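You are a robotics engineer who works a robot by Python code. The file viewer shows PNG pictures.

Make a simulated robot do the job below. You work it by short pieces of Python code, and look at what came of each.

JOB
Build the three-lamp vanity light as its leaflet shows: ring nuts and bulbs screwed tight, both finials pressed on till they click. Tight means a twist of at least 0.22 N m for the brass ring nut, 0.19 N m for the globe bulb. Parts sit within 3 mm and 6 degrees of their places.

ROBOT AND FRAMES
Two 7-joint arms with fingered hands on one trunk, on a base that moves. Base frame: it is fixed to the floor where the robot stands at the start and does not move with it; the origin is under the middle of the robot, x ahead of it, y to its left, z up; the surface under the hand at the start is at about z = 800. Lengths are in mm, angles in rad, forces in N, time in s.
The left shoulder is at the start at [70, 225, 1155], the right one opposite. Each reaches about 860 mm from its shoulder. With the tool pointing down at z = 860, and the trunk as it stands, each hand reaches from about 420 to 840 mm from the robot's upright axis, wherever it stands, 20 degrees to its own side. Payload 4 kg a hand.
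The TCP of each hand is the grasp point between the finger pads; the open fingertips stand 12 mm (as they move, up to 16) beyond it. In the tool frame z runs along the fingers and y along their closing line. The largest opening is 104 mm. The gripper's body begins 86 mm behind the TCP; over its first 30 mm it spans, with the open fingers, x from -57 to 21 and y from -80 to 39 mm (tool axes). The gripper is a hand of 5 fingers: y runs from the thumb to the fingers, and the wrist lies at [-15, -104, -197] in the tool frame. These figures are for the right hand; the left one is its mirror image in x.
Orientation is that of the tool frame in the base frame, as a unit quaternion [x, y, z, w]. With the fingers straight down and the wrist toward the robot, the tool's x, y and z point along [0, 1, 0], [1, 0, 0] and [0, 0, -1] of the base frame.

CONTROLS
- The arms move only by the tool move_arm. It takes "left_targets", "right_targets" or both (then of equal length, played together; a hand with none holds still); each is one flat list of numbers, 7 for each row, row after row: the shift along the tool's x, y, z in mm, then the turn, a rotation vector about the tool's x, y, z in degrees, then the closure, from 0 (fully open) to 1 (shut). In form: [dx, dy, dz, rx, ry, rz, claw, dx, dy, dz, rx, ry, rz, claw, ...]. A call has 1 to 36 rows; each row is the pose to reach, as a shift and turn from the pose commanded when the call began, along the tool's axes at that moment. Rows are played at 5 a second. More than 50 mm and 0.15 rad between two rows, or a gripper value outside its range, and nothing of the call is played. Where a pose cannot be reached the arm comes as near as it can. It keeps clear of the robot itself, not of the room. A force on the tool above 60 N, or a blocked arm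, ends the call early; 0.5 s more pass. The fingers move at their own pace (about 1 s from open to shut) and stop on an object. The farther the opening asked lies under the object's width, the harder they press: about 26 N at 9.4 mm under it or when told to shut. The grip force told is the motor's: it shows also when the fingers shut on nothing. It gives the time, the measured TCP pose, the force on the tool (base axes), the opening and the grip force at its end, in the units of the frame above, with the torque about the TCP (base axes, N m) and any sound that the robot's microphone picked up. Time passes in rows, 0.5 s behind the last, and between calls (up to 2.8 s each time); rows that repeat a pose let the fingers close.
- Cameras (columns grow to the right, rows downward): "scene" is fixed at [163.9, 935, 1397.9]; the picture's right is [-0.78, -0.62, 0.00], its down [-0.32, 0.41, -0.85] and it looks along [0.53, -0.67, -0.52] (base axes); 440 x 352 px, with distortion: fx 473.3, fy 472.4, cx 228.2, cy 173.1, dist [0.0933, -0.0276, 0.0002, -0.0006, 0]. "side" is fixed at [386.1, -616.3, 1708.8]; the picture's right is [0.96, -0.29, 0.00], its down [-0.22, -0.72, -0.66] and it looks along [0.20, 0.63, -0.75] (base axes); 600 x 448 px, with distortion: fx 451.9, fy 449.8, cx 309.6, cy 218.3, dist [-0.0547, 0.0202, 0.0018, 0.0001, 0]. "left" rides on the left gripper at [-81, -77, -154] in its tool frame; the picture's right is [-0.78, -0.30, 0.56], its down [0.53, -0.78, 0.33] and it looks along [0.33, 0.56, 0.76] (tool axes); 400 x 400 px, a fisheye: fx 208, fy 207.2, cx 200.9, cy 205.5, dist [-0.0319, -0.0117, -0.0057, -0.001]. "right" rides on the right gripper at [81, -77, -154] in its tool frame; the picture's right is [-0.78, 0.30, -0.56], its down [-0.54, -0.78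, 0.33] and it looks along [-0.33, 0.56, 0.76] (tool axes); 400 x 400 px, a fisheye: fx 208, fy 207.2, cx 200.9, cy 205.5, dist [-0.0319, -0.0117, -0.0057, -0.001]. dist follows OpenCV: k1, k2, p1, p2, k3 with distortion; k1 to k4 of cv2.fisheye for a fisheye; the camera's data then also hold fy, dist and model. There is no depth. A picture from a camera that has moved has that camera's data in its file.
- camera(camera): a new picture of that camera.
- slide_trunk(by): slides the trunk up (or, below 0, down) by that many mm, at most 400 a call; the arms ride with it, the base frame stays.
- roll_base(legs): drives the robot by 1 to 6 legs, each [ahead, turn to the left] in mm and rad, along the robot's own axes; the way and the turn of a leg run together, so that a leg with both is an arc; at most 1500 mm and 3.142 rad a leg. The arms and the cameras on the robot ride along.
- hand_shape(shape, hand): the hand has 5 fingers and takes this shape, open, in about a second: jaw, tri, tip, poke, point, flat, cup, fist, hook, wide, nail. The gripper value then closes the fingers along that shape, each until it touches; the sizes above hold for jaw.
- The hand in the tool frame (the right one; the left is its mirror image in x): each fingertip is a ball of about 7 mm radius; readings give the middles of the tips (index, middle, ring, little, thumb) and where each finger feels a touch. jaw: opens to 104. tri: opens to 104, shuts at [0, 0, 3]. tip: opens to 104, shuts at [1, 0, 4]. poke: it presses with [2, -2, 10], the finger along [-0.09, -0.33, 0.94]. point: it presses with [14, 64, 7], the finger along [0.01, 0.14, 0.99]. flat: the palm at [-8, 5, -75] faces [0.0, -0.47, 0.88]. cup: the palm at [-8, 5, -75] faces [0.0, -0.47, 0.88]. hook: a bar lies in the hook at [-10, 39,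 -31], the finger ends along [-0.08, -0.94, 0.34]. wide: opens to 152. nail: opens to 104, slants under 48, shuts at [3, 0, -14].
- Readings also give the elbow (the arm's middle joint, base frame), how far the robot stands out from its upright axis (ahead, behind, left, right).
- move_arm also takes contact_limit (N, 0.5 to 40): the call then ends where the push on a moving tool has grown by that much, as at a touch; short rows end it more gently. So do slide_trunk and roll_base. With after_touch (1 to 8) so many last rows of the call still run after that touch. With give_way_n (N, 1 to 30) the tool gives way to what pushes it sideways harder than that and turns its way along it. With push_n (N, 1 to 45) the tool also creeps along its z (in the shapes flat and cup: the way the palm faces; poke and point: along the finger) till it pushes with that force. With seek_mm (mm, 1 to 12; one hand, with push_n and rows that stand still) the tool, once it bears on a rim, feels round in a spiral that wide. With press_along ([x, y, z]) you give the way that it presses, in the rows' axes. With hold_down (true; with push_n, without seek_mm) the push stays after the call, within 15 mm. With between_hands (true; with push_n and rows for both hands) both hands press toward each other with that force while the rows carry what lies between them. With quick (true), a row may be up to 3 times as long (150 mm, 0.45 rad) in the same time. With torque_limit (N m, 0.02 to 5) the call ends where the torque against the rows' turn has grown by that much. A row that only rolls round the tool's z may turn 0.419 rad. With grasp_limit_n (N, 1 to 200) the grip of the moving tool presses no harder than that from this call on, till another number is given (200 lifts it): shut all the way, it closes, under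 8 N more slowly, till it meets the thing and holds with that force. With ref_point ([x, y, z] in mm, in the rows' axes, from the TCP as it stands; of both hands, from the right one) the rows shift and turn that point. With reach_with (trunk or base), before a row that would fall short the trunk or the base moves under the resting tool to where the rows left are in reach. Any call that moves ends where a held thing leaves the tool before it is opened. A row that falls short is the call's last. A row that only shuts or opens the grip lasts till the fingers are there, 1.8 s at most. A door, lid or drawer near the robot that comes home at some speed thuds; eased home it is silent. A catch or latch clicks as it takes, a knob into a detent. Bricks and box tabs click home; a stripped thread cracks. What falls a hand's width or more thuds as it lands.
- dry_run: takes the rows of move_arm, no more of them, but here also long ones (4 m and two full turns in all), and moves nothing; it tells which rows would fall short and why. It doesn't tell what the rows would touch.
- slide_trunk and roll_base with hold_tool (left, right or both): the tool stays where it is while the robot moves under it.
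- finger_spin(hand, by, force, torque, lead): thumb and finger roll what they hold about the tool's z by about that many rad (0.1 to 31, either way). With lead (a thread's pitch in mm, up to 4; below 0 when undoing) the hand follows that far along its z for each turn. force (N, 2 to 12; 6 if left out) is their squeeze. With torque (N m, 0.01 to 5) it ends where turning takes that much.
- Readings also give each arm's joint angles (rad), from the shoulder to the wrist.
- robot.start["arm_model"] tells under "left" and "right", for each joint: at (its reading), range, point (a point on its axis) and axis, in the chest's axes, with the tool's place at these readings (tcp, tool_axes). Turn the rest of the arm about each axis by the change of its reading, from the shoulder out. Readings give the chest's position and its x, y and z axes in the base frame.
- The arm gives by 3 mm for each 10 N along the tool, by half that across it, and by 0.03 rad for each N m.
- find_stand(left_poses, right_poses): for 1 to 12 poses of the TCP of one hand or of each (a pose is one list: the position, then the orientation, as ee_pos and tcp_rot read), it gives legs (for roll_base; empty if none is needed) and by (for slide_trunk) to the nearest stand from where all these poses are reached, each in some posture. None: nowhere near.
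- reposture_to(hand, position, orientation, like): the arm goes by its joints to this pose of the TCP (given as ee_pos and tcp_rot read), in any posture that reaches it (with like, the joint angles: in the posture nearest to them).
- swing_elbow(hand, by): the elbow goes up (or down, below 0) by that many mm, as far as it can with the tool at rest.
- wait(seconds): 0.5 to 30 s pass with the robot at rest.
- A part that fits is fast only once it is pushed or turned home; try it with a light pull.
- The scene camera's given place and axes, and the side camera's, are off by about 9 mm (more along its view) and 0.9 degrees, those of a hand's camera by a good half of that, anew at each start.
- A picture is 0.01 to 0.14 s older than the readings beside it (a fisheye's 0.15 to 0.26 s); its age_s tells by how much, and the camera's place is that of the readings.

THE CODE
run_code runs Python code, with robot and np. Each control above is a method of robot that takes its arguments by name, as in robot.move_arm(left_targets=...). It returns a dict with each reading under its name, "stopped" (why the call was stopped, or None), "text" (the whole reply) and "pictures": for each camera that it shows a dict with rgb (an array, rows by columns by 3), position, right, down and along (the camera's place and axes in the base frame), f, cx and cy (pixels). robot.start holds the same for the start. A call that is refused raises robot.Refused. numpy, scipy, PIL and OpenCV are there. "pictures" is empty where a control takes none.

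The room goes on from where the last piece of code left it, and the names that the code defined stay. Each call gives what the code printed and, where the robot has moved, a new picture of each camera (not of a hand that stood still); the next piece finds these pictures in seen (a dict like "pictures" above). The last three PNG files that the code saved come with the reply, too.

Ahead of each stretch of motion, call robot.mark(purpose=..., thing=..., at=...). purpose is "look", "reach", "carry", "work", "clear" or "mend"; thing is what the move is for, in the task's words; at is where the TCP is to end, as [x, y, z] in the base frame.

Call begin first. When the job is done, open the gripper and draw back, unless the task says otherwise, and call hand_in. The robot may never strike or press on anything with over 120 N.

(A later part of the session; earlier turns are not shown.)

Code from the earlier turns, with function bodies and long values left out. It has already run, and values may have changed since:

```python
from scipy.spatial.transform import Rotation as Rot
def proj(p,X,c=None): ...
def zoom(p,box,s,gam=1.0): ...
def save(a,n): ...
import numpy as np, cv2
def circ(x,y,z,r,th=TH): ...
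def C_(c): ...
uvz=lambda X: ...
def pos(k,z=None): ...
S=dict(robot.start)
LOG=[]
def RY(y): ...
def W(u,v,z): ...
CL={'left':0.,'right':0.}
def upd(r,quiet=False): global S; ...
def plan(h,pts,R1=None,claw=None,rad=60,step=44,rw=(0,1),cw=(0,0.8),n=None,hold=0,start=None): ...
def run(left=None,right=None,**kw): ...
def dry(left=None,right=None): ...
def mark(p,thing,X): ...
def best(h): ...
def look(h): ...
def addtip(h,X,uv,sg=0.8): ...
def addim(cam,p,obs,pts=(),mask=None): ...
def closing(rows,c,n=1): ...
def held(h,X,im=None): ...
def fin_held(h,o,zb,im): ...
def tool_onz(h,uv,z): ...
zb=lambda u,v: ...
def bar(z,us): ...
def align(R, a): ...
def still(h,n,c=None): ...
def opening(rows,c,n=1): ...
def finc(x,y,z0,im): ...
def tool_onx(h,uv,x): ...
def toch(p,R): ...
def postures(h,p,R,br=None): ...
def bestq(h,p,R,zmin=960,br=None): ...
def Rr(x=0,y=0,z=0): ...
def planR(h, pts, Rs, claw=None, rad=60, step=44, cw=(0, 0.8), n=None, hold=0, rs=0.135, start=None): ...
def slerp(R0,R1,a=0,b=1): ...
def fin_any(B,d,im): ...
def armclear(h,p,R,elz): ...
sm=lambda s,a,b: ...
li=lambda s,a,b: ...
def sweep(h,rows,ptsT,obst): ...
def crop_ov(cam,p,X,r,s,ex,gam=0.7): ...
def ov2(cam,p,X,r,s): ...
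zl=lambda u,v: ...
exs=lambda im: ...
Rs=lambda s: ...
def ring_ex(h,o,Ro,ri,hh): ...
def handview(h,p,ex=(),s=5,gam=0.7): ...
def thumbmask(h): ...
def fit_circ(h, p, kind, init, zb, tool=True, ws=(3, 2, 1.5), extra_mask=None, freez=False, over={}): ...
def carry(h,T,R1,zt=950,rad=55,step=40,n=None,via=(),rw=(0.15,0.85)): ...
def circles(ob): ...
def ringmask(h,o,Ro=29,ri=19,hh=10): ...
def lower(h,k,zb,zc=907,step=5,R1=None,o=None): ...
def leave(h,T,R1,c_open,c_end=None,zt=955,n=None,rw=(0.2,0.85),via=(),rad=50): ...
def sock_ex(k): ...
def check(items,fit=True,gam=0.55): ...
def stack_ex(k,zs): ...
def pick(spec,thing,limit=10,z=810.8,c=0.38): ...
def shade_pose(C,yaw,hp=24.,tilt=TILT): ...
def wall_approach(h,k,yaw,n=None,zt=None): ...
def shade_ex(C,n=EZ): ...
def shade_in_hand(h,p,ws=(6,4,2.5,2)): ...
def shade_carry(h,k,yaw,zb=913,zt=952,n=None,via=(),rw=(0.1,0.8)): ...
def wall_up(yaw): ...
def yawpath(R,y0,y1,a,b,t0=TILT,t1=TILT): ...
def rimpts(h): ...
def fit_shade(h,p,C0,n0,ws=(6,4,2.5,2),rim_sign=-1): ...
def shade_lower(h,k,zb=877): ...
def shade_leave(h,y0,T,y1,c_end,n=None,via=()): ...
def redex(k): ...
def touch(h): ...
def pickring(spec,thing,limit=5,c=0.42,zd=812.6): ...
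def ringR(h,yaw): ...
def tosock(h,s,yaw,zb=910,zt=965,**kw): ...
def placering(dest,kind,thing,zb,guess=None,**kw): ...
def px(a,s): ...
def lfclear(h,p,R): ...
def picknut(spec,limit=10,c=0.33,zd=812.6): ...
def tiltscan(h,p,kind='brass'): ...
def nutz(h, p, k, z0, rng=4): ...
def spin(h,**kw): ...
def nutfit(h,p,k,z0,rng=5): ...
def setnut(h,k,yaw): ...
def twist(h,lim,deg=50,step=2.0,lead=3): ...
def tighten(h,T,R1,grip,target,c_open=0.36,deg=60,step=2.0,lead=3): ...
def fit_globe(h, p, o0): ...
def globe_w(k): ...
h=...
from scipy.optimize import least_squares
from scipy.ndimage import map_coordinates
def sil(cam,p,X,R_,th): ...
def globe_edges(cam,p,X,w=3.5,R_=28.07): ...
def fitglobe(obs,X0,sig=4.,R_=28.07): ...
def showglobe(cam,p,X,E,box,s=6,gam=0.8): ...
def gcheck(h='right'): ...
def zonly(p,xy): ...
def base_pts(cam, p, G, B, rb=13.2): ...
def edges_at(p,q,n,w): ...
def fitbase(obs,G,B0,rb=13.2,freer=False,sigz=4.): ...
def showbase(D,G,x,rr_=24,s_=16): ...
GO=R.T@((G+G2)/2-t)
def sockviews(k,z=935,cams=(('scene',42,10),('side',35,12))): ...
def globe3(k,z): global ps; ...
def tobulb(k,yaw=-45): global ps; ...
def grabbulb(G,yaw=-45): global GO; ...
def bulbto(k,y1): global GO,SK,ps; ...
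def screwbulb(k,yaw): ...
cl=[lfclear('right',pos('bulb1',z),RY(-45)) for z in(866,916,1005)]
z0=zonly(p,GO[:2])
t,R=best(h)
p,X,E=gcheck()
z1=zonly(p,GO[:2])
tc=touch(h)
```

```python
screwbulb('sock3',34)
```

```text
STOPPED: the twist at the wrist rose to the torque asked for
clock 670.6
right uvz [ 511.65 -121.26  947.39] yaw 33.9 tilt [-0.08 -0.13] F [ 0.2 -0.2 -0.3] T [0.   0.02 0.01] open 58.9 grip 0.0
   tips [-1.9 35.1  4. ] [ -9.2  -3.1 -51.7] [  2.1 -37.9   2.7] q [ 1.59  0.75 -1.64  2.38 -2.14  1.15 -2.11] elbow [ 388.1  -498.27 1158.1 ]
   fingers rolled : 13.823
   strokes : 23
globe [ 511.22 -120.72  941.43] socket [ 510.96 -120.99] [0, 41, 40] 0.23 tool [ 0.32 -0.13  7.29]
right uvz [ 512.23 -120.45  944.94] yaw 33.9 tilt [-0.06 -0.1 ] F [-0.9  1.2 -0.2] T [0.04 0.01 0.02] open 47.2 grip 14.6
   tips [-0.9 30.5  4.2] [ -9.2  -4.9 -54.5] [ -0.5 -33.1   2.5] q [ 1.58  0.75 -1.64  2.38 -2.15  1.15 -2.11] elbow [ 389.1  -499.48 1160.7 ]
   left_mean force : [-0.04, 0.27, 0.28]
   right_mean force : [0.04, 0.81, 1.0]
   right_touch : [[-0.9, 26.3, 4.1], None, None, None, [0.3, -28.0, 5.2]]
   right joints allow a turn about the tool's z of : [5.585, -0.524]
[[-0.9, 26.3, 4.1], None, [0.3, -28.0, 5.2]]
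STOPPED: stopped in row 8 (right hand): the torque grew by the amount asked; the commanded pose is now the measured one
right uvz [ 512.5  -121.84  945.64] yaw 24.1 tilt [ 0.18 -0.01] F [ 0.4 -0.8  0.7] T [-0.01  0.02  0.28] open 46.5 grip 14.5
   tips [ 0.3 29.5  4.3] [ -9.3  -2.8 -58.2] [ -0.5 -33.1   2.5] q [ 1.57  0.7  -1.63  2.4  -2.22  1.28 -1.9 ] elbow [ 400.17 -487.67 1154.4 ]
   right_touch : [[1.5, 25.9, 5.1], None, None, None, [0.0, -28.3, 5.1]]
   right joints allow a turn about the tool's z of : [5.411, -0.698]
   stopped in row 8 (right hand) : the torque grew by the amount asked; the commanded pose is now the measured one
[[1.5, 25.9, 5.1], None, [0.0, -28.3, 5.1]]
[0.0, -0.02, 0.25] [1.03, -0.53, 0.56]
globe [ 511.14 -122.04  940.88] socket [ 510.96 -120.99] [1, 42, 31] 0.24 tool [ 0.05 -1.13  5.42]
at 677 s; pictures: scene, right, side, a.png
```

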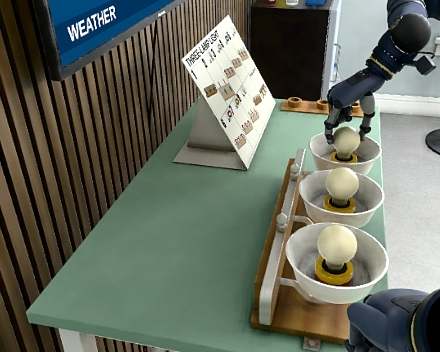

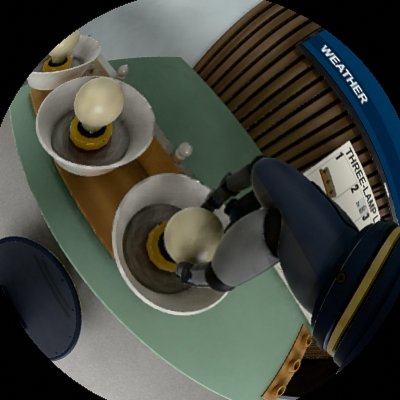

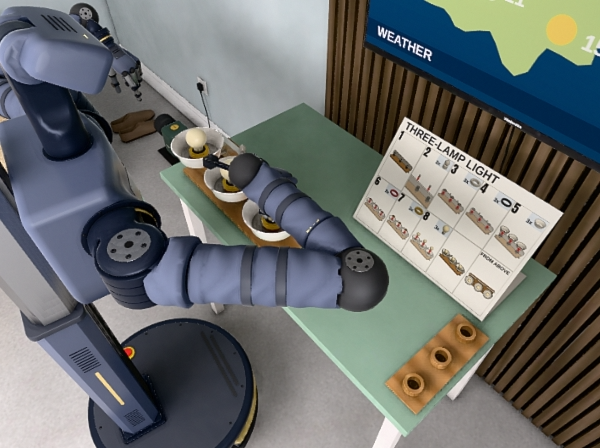

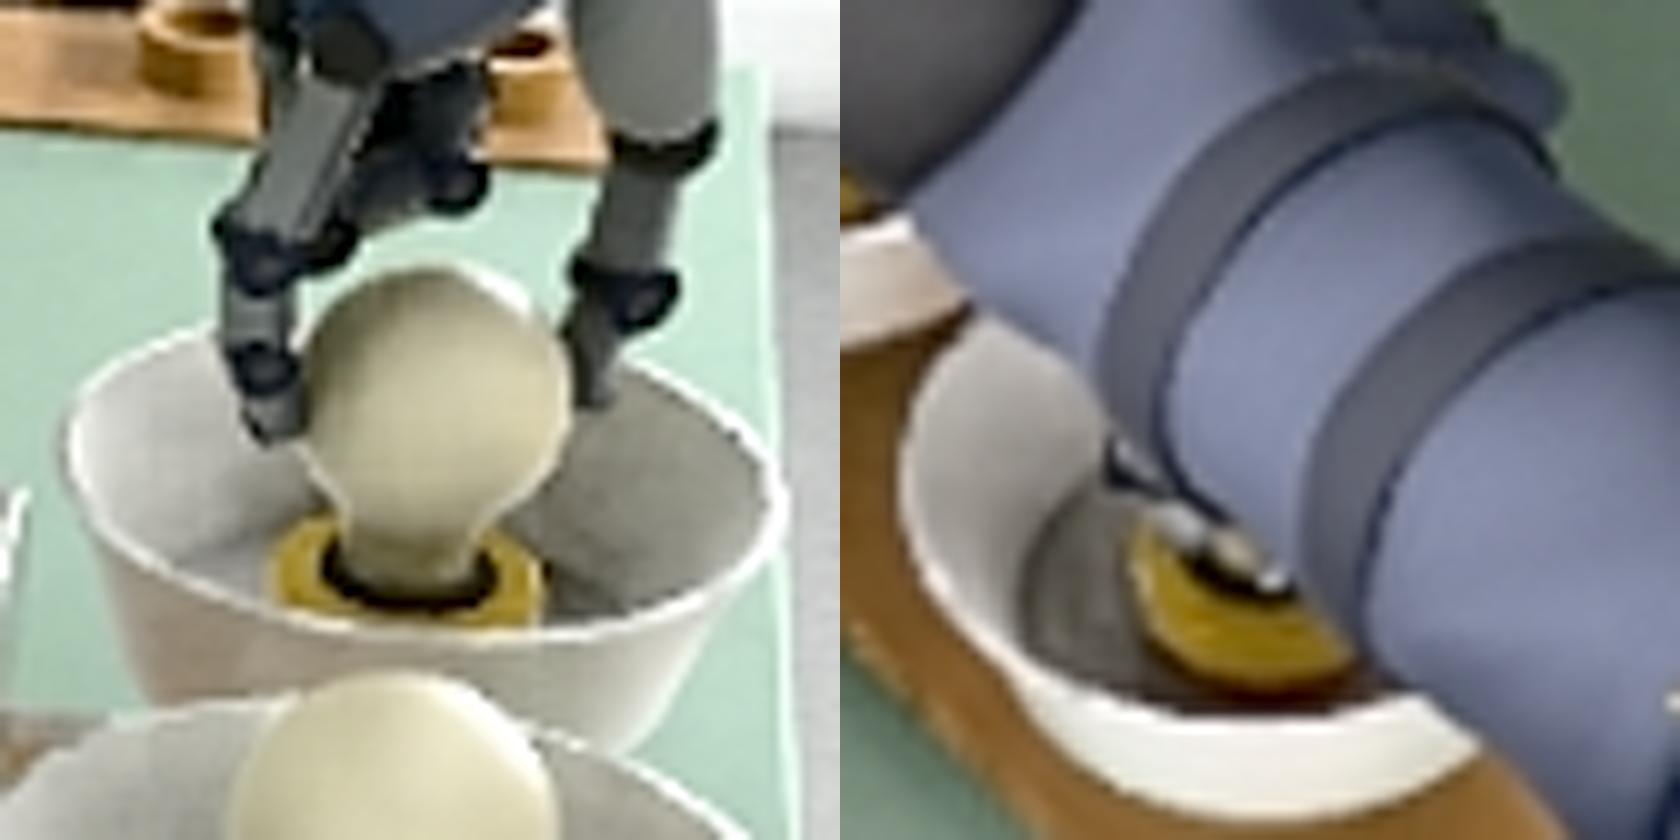

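```python
PR_=W(480,-400,1030); t,R=best(h); CL[h]=0.35
rr=opening(plan(h,[np.r_[t[:2],1030],PR_],RY(-15),claw=0.0,rad=50,rw=(0.25,1),cw=(0.3,0.9)),0.35,1)
rl=np.array([[0,0,0,0,0,0,c] for c in np.linspace(CL['left'],0,len(rr))])
r=dry(left=rl,right=rr)
if 'every row is in reach' in r['text']:
    mark('clear','globe bulb',PR_); run(left=rl,right=rr)
    ps={c:look(c) for c in ['side','scene','right','left']}
    for k in('sock1','sock2','sock3'):
        G,n,e,_=fitglobe([(c,ps[c]) for c in('side','scene')],pos(k,941.3)); print(k,'globe',uvz(G),'axis',uvz(pos(k))[:2],n,e,'nut',nutfit('side',ps['side'],k,890.5))
    save(zoom(ps['side'],(160,110,330,270),8,0.75),'a.png'); save(zoom(ps['scene'],(240,120,400,345),6,0.75),'b.png')
    print([ (l.get('clock'),l[k]) for l in LOG for k in l if 'sound' in k or 'heard' in k])
```

```text
DRY every row is in reach
left fingertips at the last pose, as now bent (base frame): [[241.0, 581.0, 986.0], [218.0, 618.0, 1037.0], [227.0, 632.0, 1046.0], [234.0, 640.0, 1052.0], [186.0, 640.0, 987.0]]
right fingertips at the last pose, as now bent (base frame): [[629.0, -164.0, 1025.0], [598.0, -179.0, 1088.0], [599.0, -195.0, 1095.0], [599.0, -207.0, 1099.0], [567.0, -175.0, 1026.0]]
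left uvz [443.32 470.69 988.5 ] yaw -70.7 tilt [0.08 0.24] F [0.  0.3 0.1] T [0.01 0.02 0.02] open 93.4 grip 0.0
   tips [-0.1 57.4  1.9] [  9.3  -2.9 -46.7] [  0.1 -59.6   1.4] q [ 1.85  2.1  -1.6   1.8   2.11 -1.66 -1.29] elbow [ 128.76  504.09 1118.8 ]
right uvz [ 478.2  -399.45 1028.5 ] yaw -15.3 tilt [0.1  0.21] F [ 0.7  0.1 -0.3] T [-0.02  0.05 -0.01] open 97.3 grip 0.0
   tips [ 0.4 57.8  2.6] [ -9.3  -3.7 -47.1] [ -0.4 -58.8   0.2] q [ 1.73  1.56 -1.44  2.45 -1.89  1.42 -2.11] elbow [ 140.85 -585.57 1166.1 ]
   left joints allow a turn about the tool's z of : [2.094, -3.84]
   right joints allow a turn about the tool's z of : [5.411, -0.524]
sock1 globe [511.22 220.01 941.42] axis [511.72 219.67] [53, 51] 0.24 nut (889.5, (24, 0.76))
sock2 globe [511.13  49.75 941.49] axis [510.91  49.01] [53, 49] 0.03 nut (890.9, (16, 0.77))
sock3 globe [ 511.04 -120.63  941.77] axis [ 510.96 -120.99] [37, 49] 0.23 nut (889.6, (11, 0.64))
[(15.4, 'snap'), (57.8, 'snap')]
at 681 s; pictures: scene, right, left, side, a.png, b.png
```

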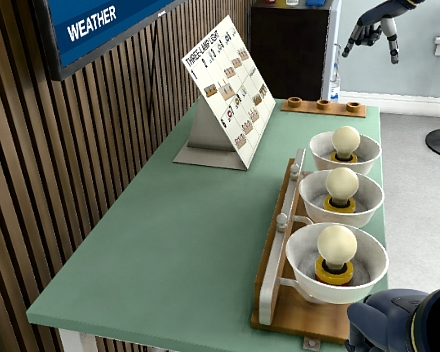

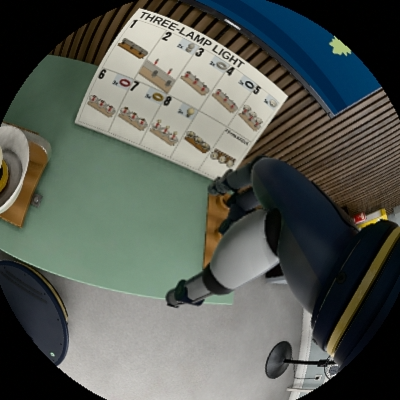

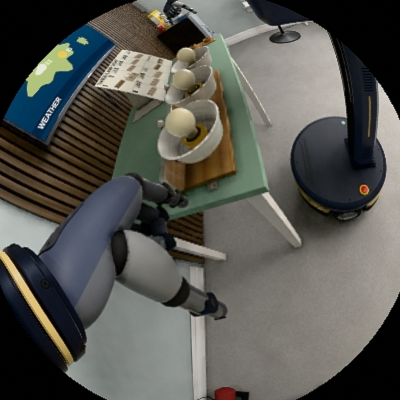

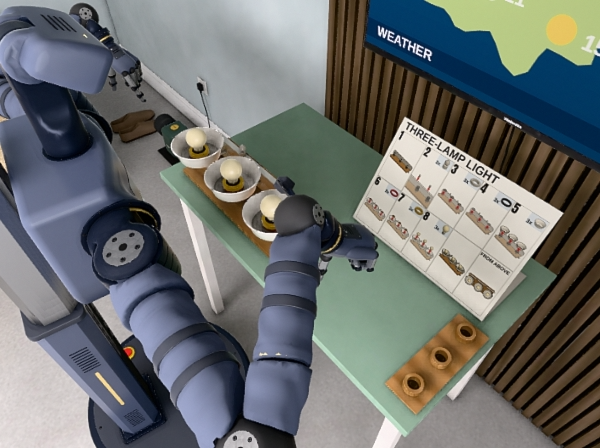

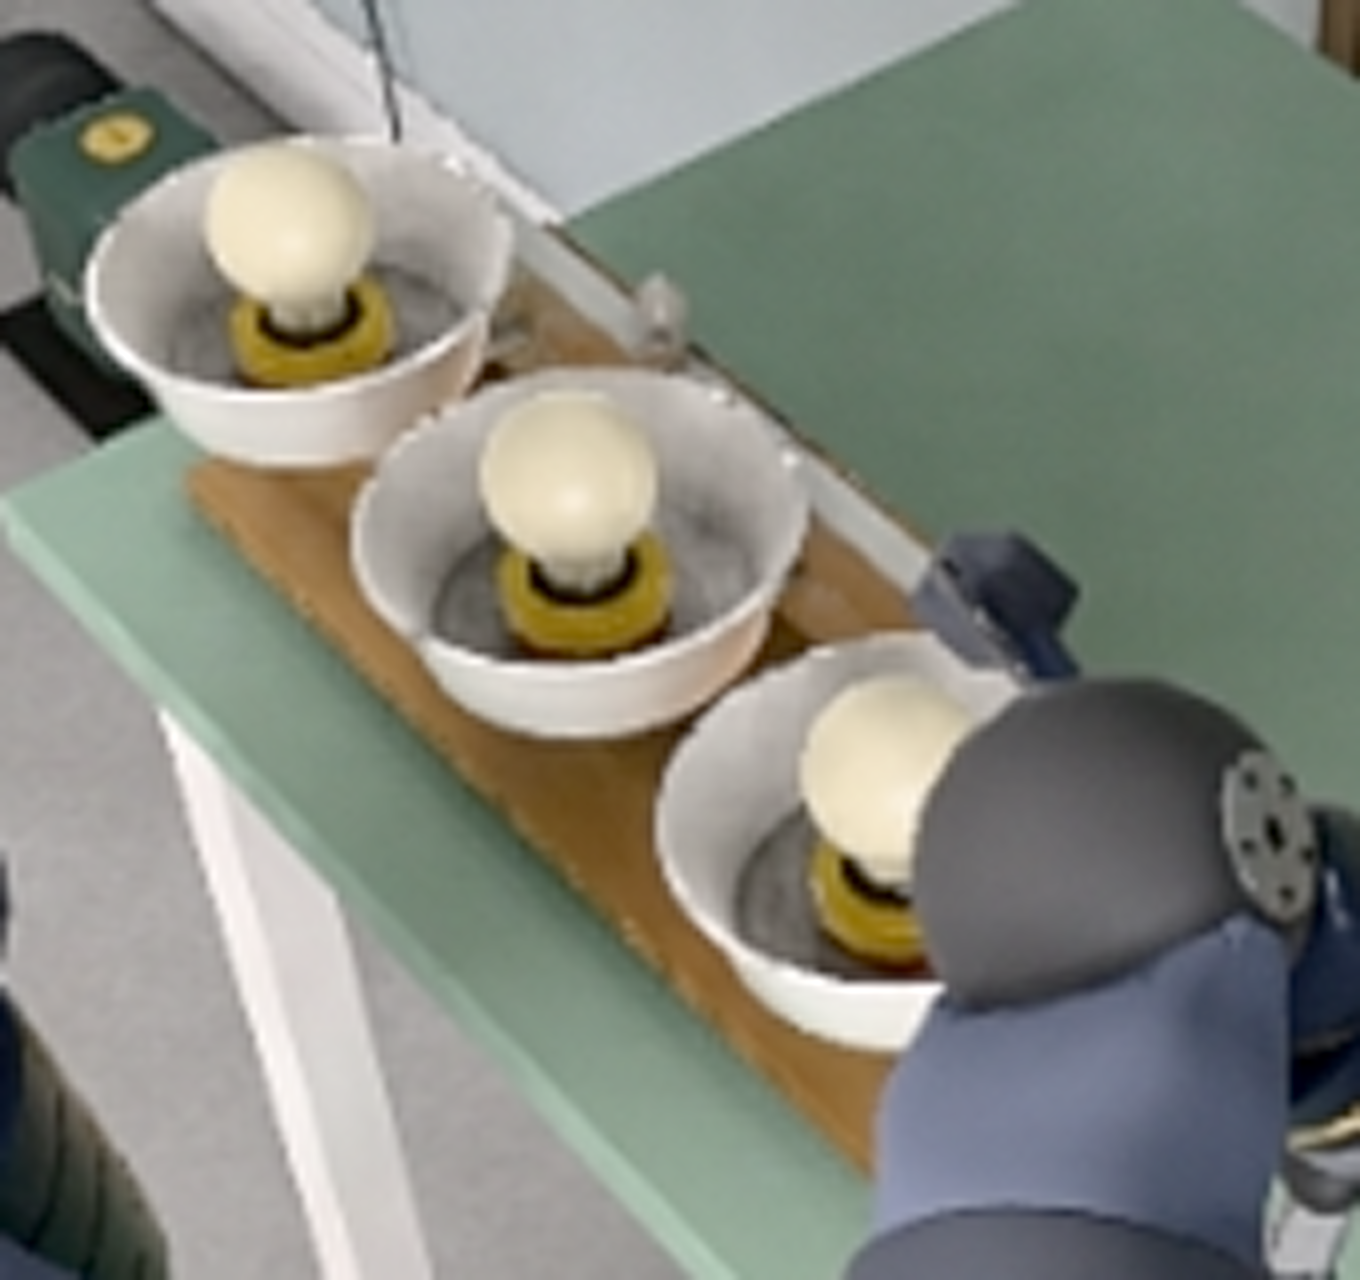

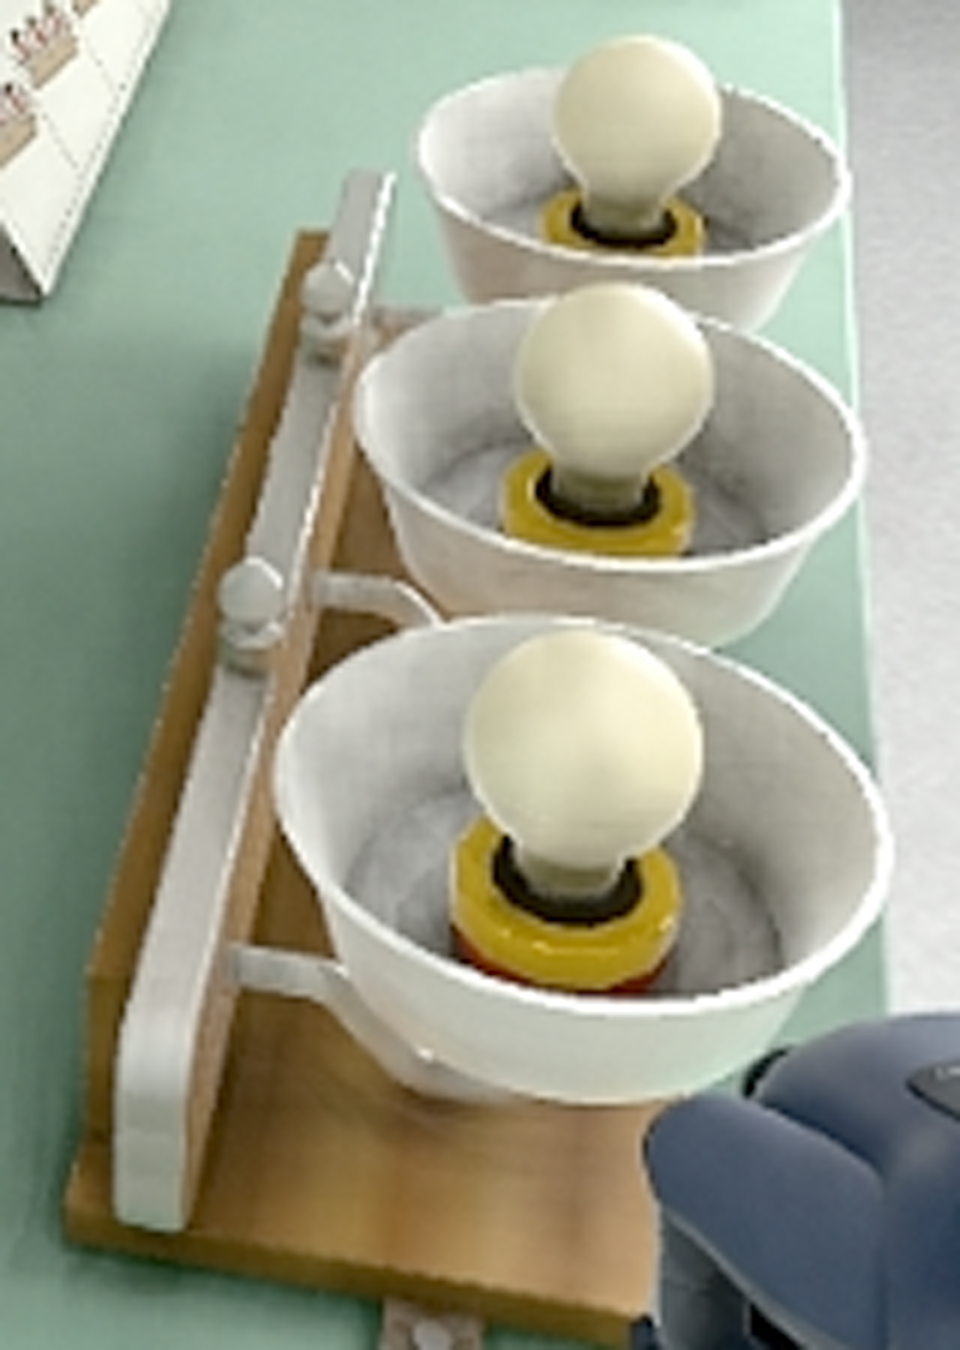

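```python
def rimfit(k):
    x=np.r_[pos(k,924),0,0]; th=np.linspace(0,2*np.pi,72,endpoint=False); x0=x.copy()
    P3=lambda x,t_:circ(0,0,0,71.8,t_)@Rot.from_rotvec([x[3],x[4],0]).as_matrix().T+x[:3]
    for w in(2.5,1.5,1.0):
        D=[]
        for c in('scene','side'):
            p=ps[c]; q=proj(p,P3(x,th),C_(c)); tg=proj(p,P3(x,th+.01),C_(c))-q; n=np.c_[tg[:,1],-tg[:,0]]; n/=np.linalg.norm(n,axis=1)[:,None]
            s=np.arange(-w,w+.01,.25); g=p['rgb'].astype(float).min(2); f=lambda d:map_coordinates(g,[(q[:,None]+(s+d)[None,:,None]*n[:,None])[...,j] for j in(1,0)],order=3)
            rid=f(0)-np.maximum(f(-1.8),f(1.8)); i=rid.argmax(1); ok=(rid.max(1)>5)&(f(0)[np.arange(72),i]>190); D.append((c,th[ok],(q+s[i][:,None]*n)[ok],n[ok]))
        r=least_squares(lambda y:np.concatenate([((proj(ps[c],P3(y,t_),C_(c))-e)*n).sum(1) for c,t_,e,n in D]),x,loss='cauchy',f_scale=.3,x_scale=[1,1,1,.02,.02]); x=r.x
    print(k,'rim centre off',(x[:2]-x0[:2]).round(1),'z',x[2].round(1),'lean deg',np.degrees(np.hypot(*x[3:])).round(1),[len(d[1]) for d in D],np.median(np.abs(r.fun)).round(2))
for k in('sock1','sock2','sock3'): rimfit(k)
```

```text
sock1 rim centre off [-0.1 -1.1] z 925.1 lean deg 0.4 [61, 35] 0.23
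sock2 rim centre off [ 0.9 -0.2] z 925.6 lean deg 0.3 [49, 19] 0.13
sock3 rim centre off [0.9 0.8] z 925.7 lean deg 0.4 [51, 17] 0.22
at 681 s; pictures: none, as the robot has not moved
```

Request:
hand_in()

```text
Handed in.
```

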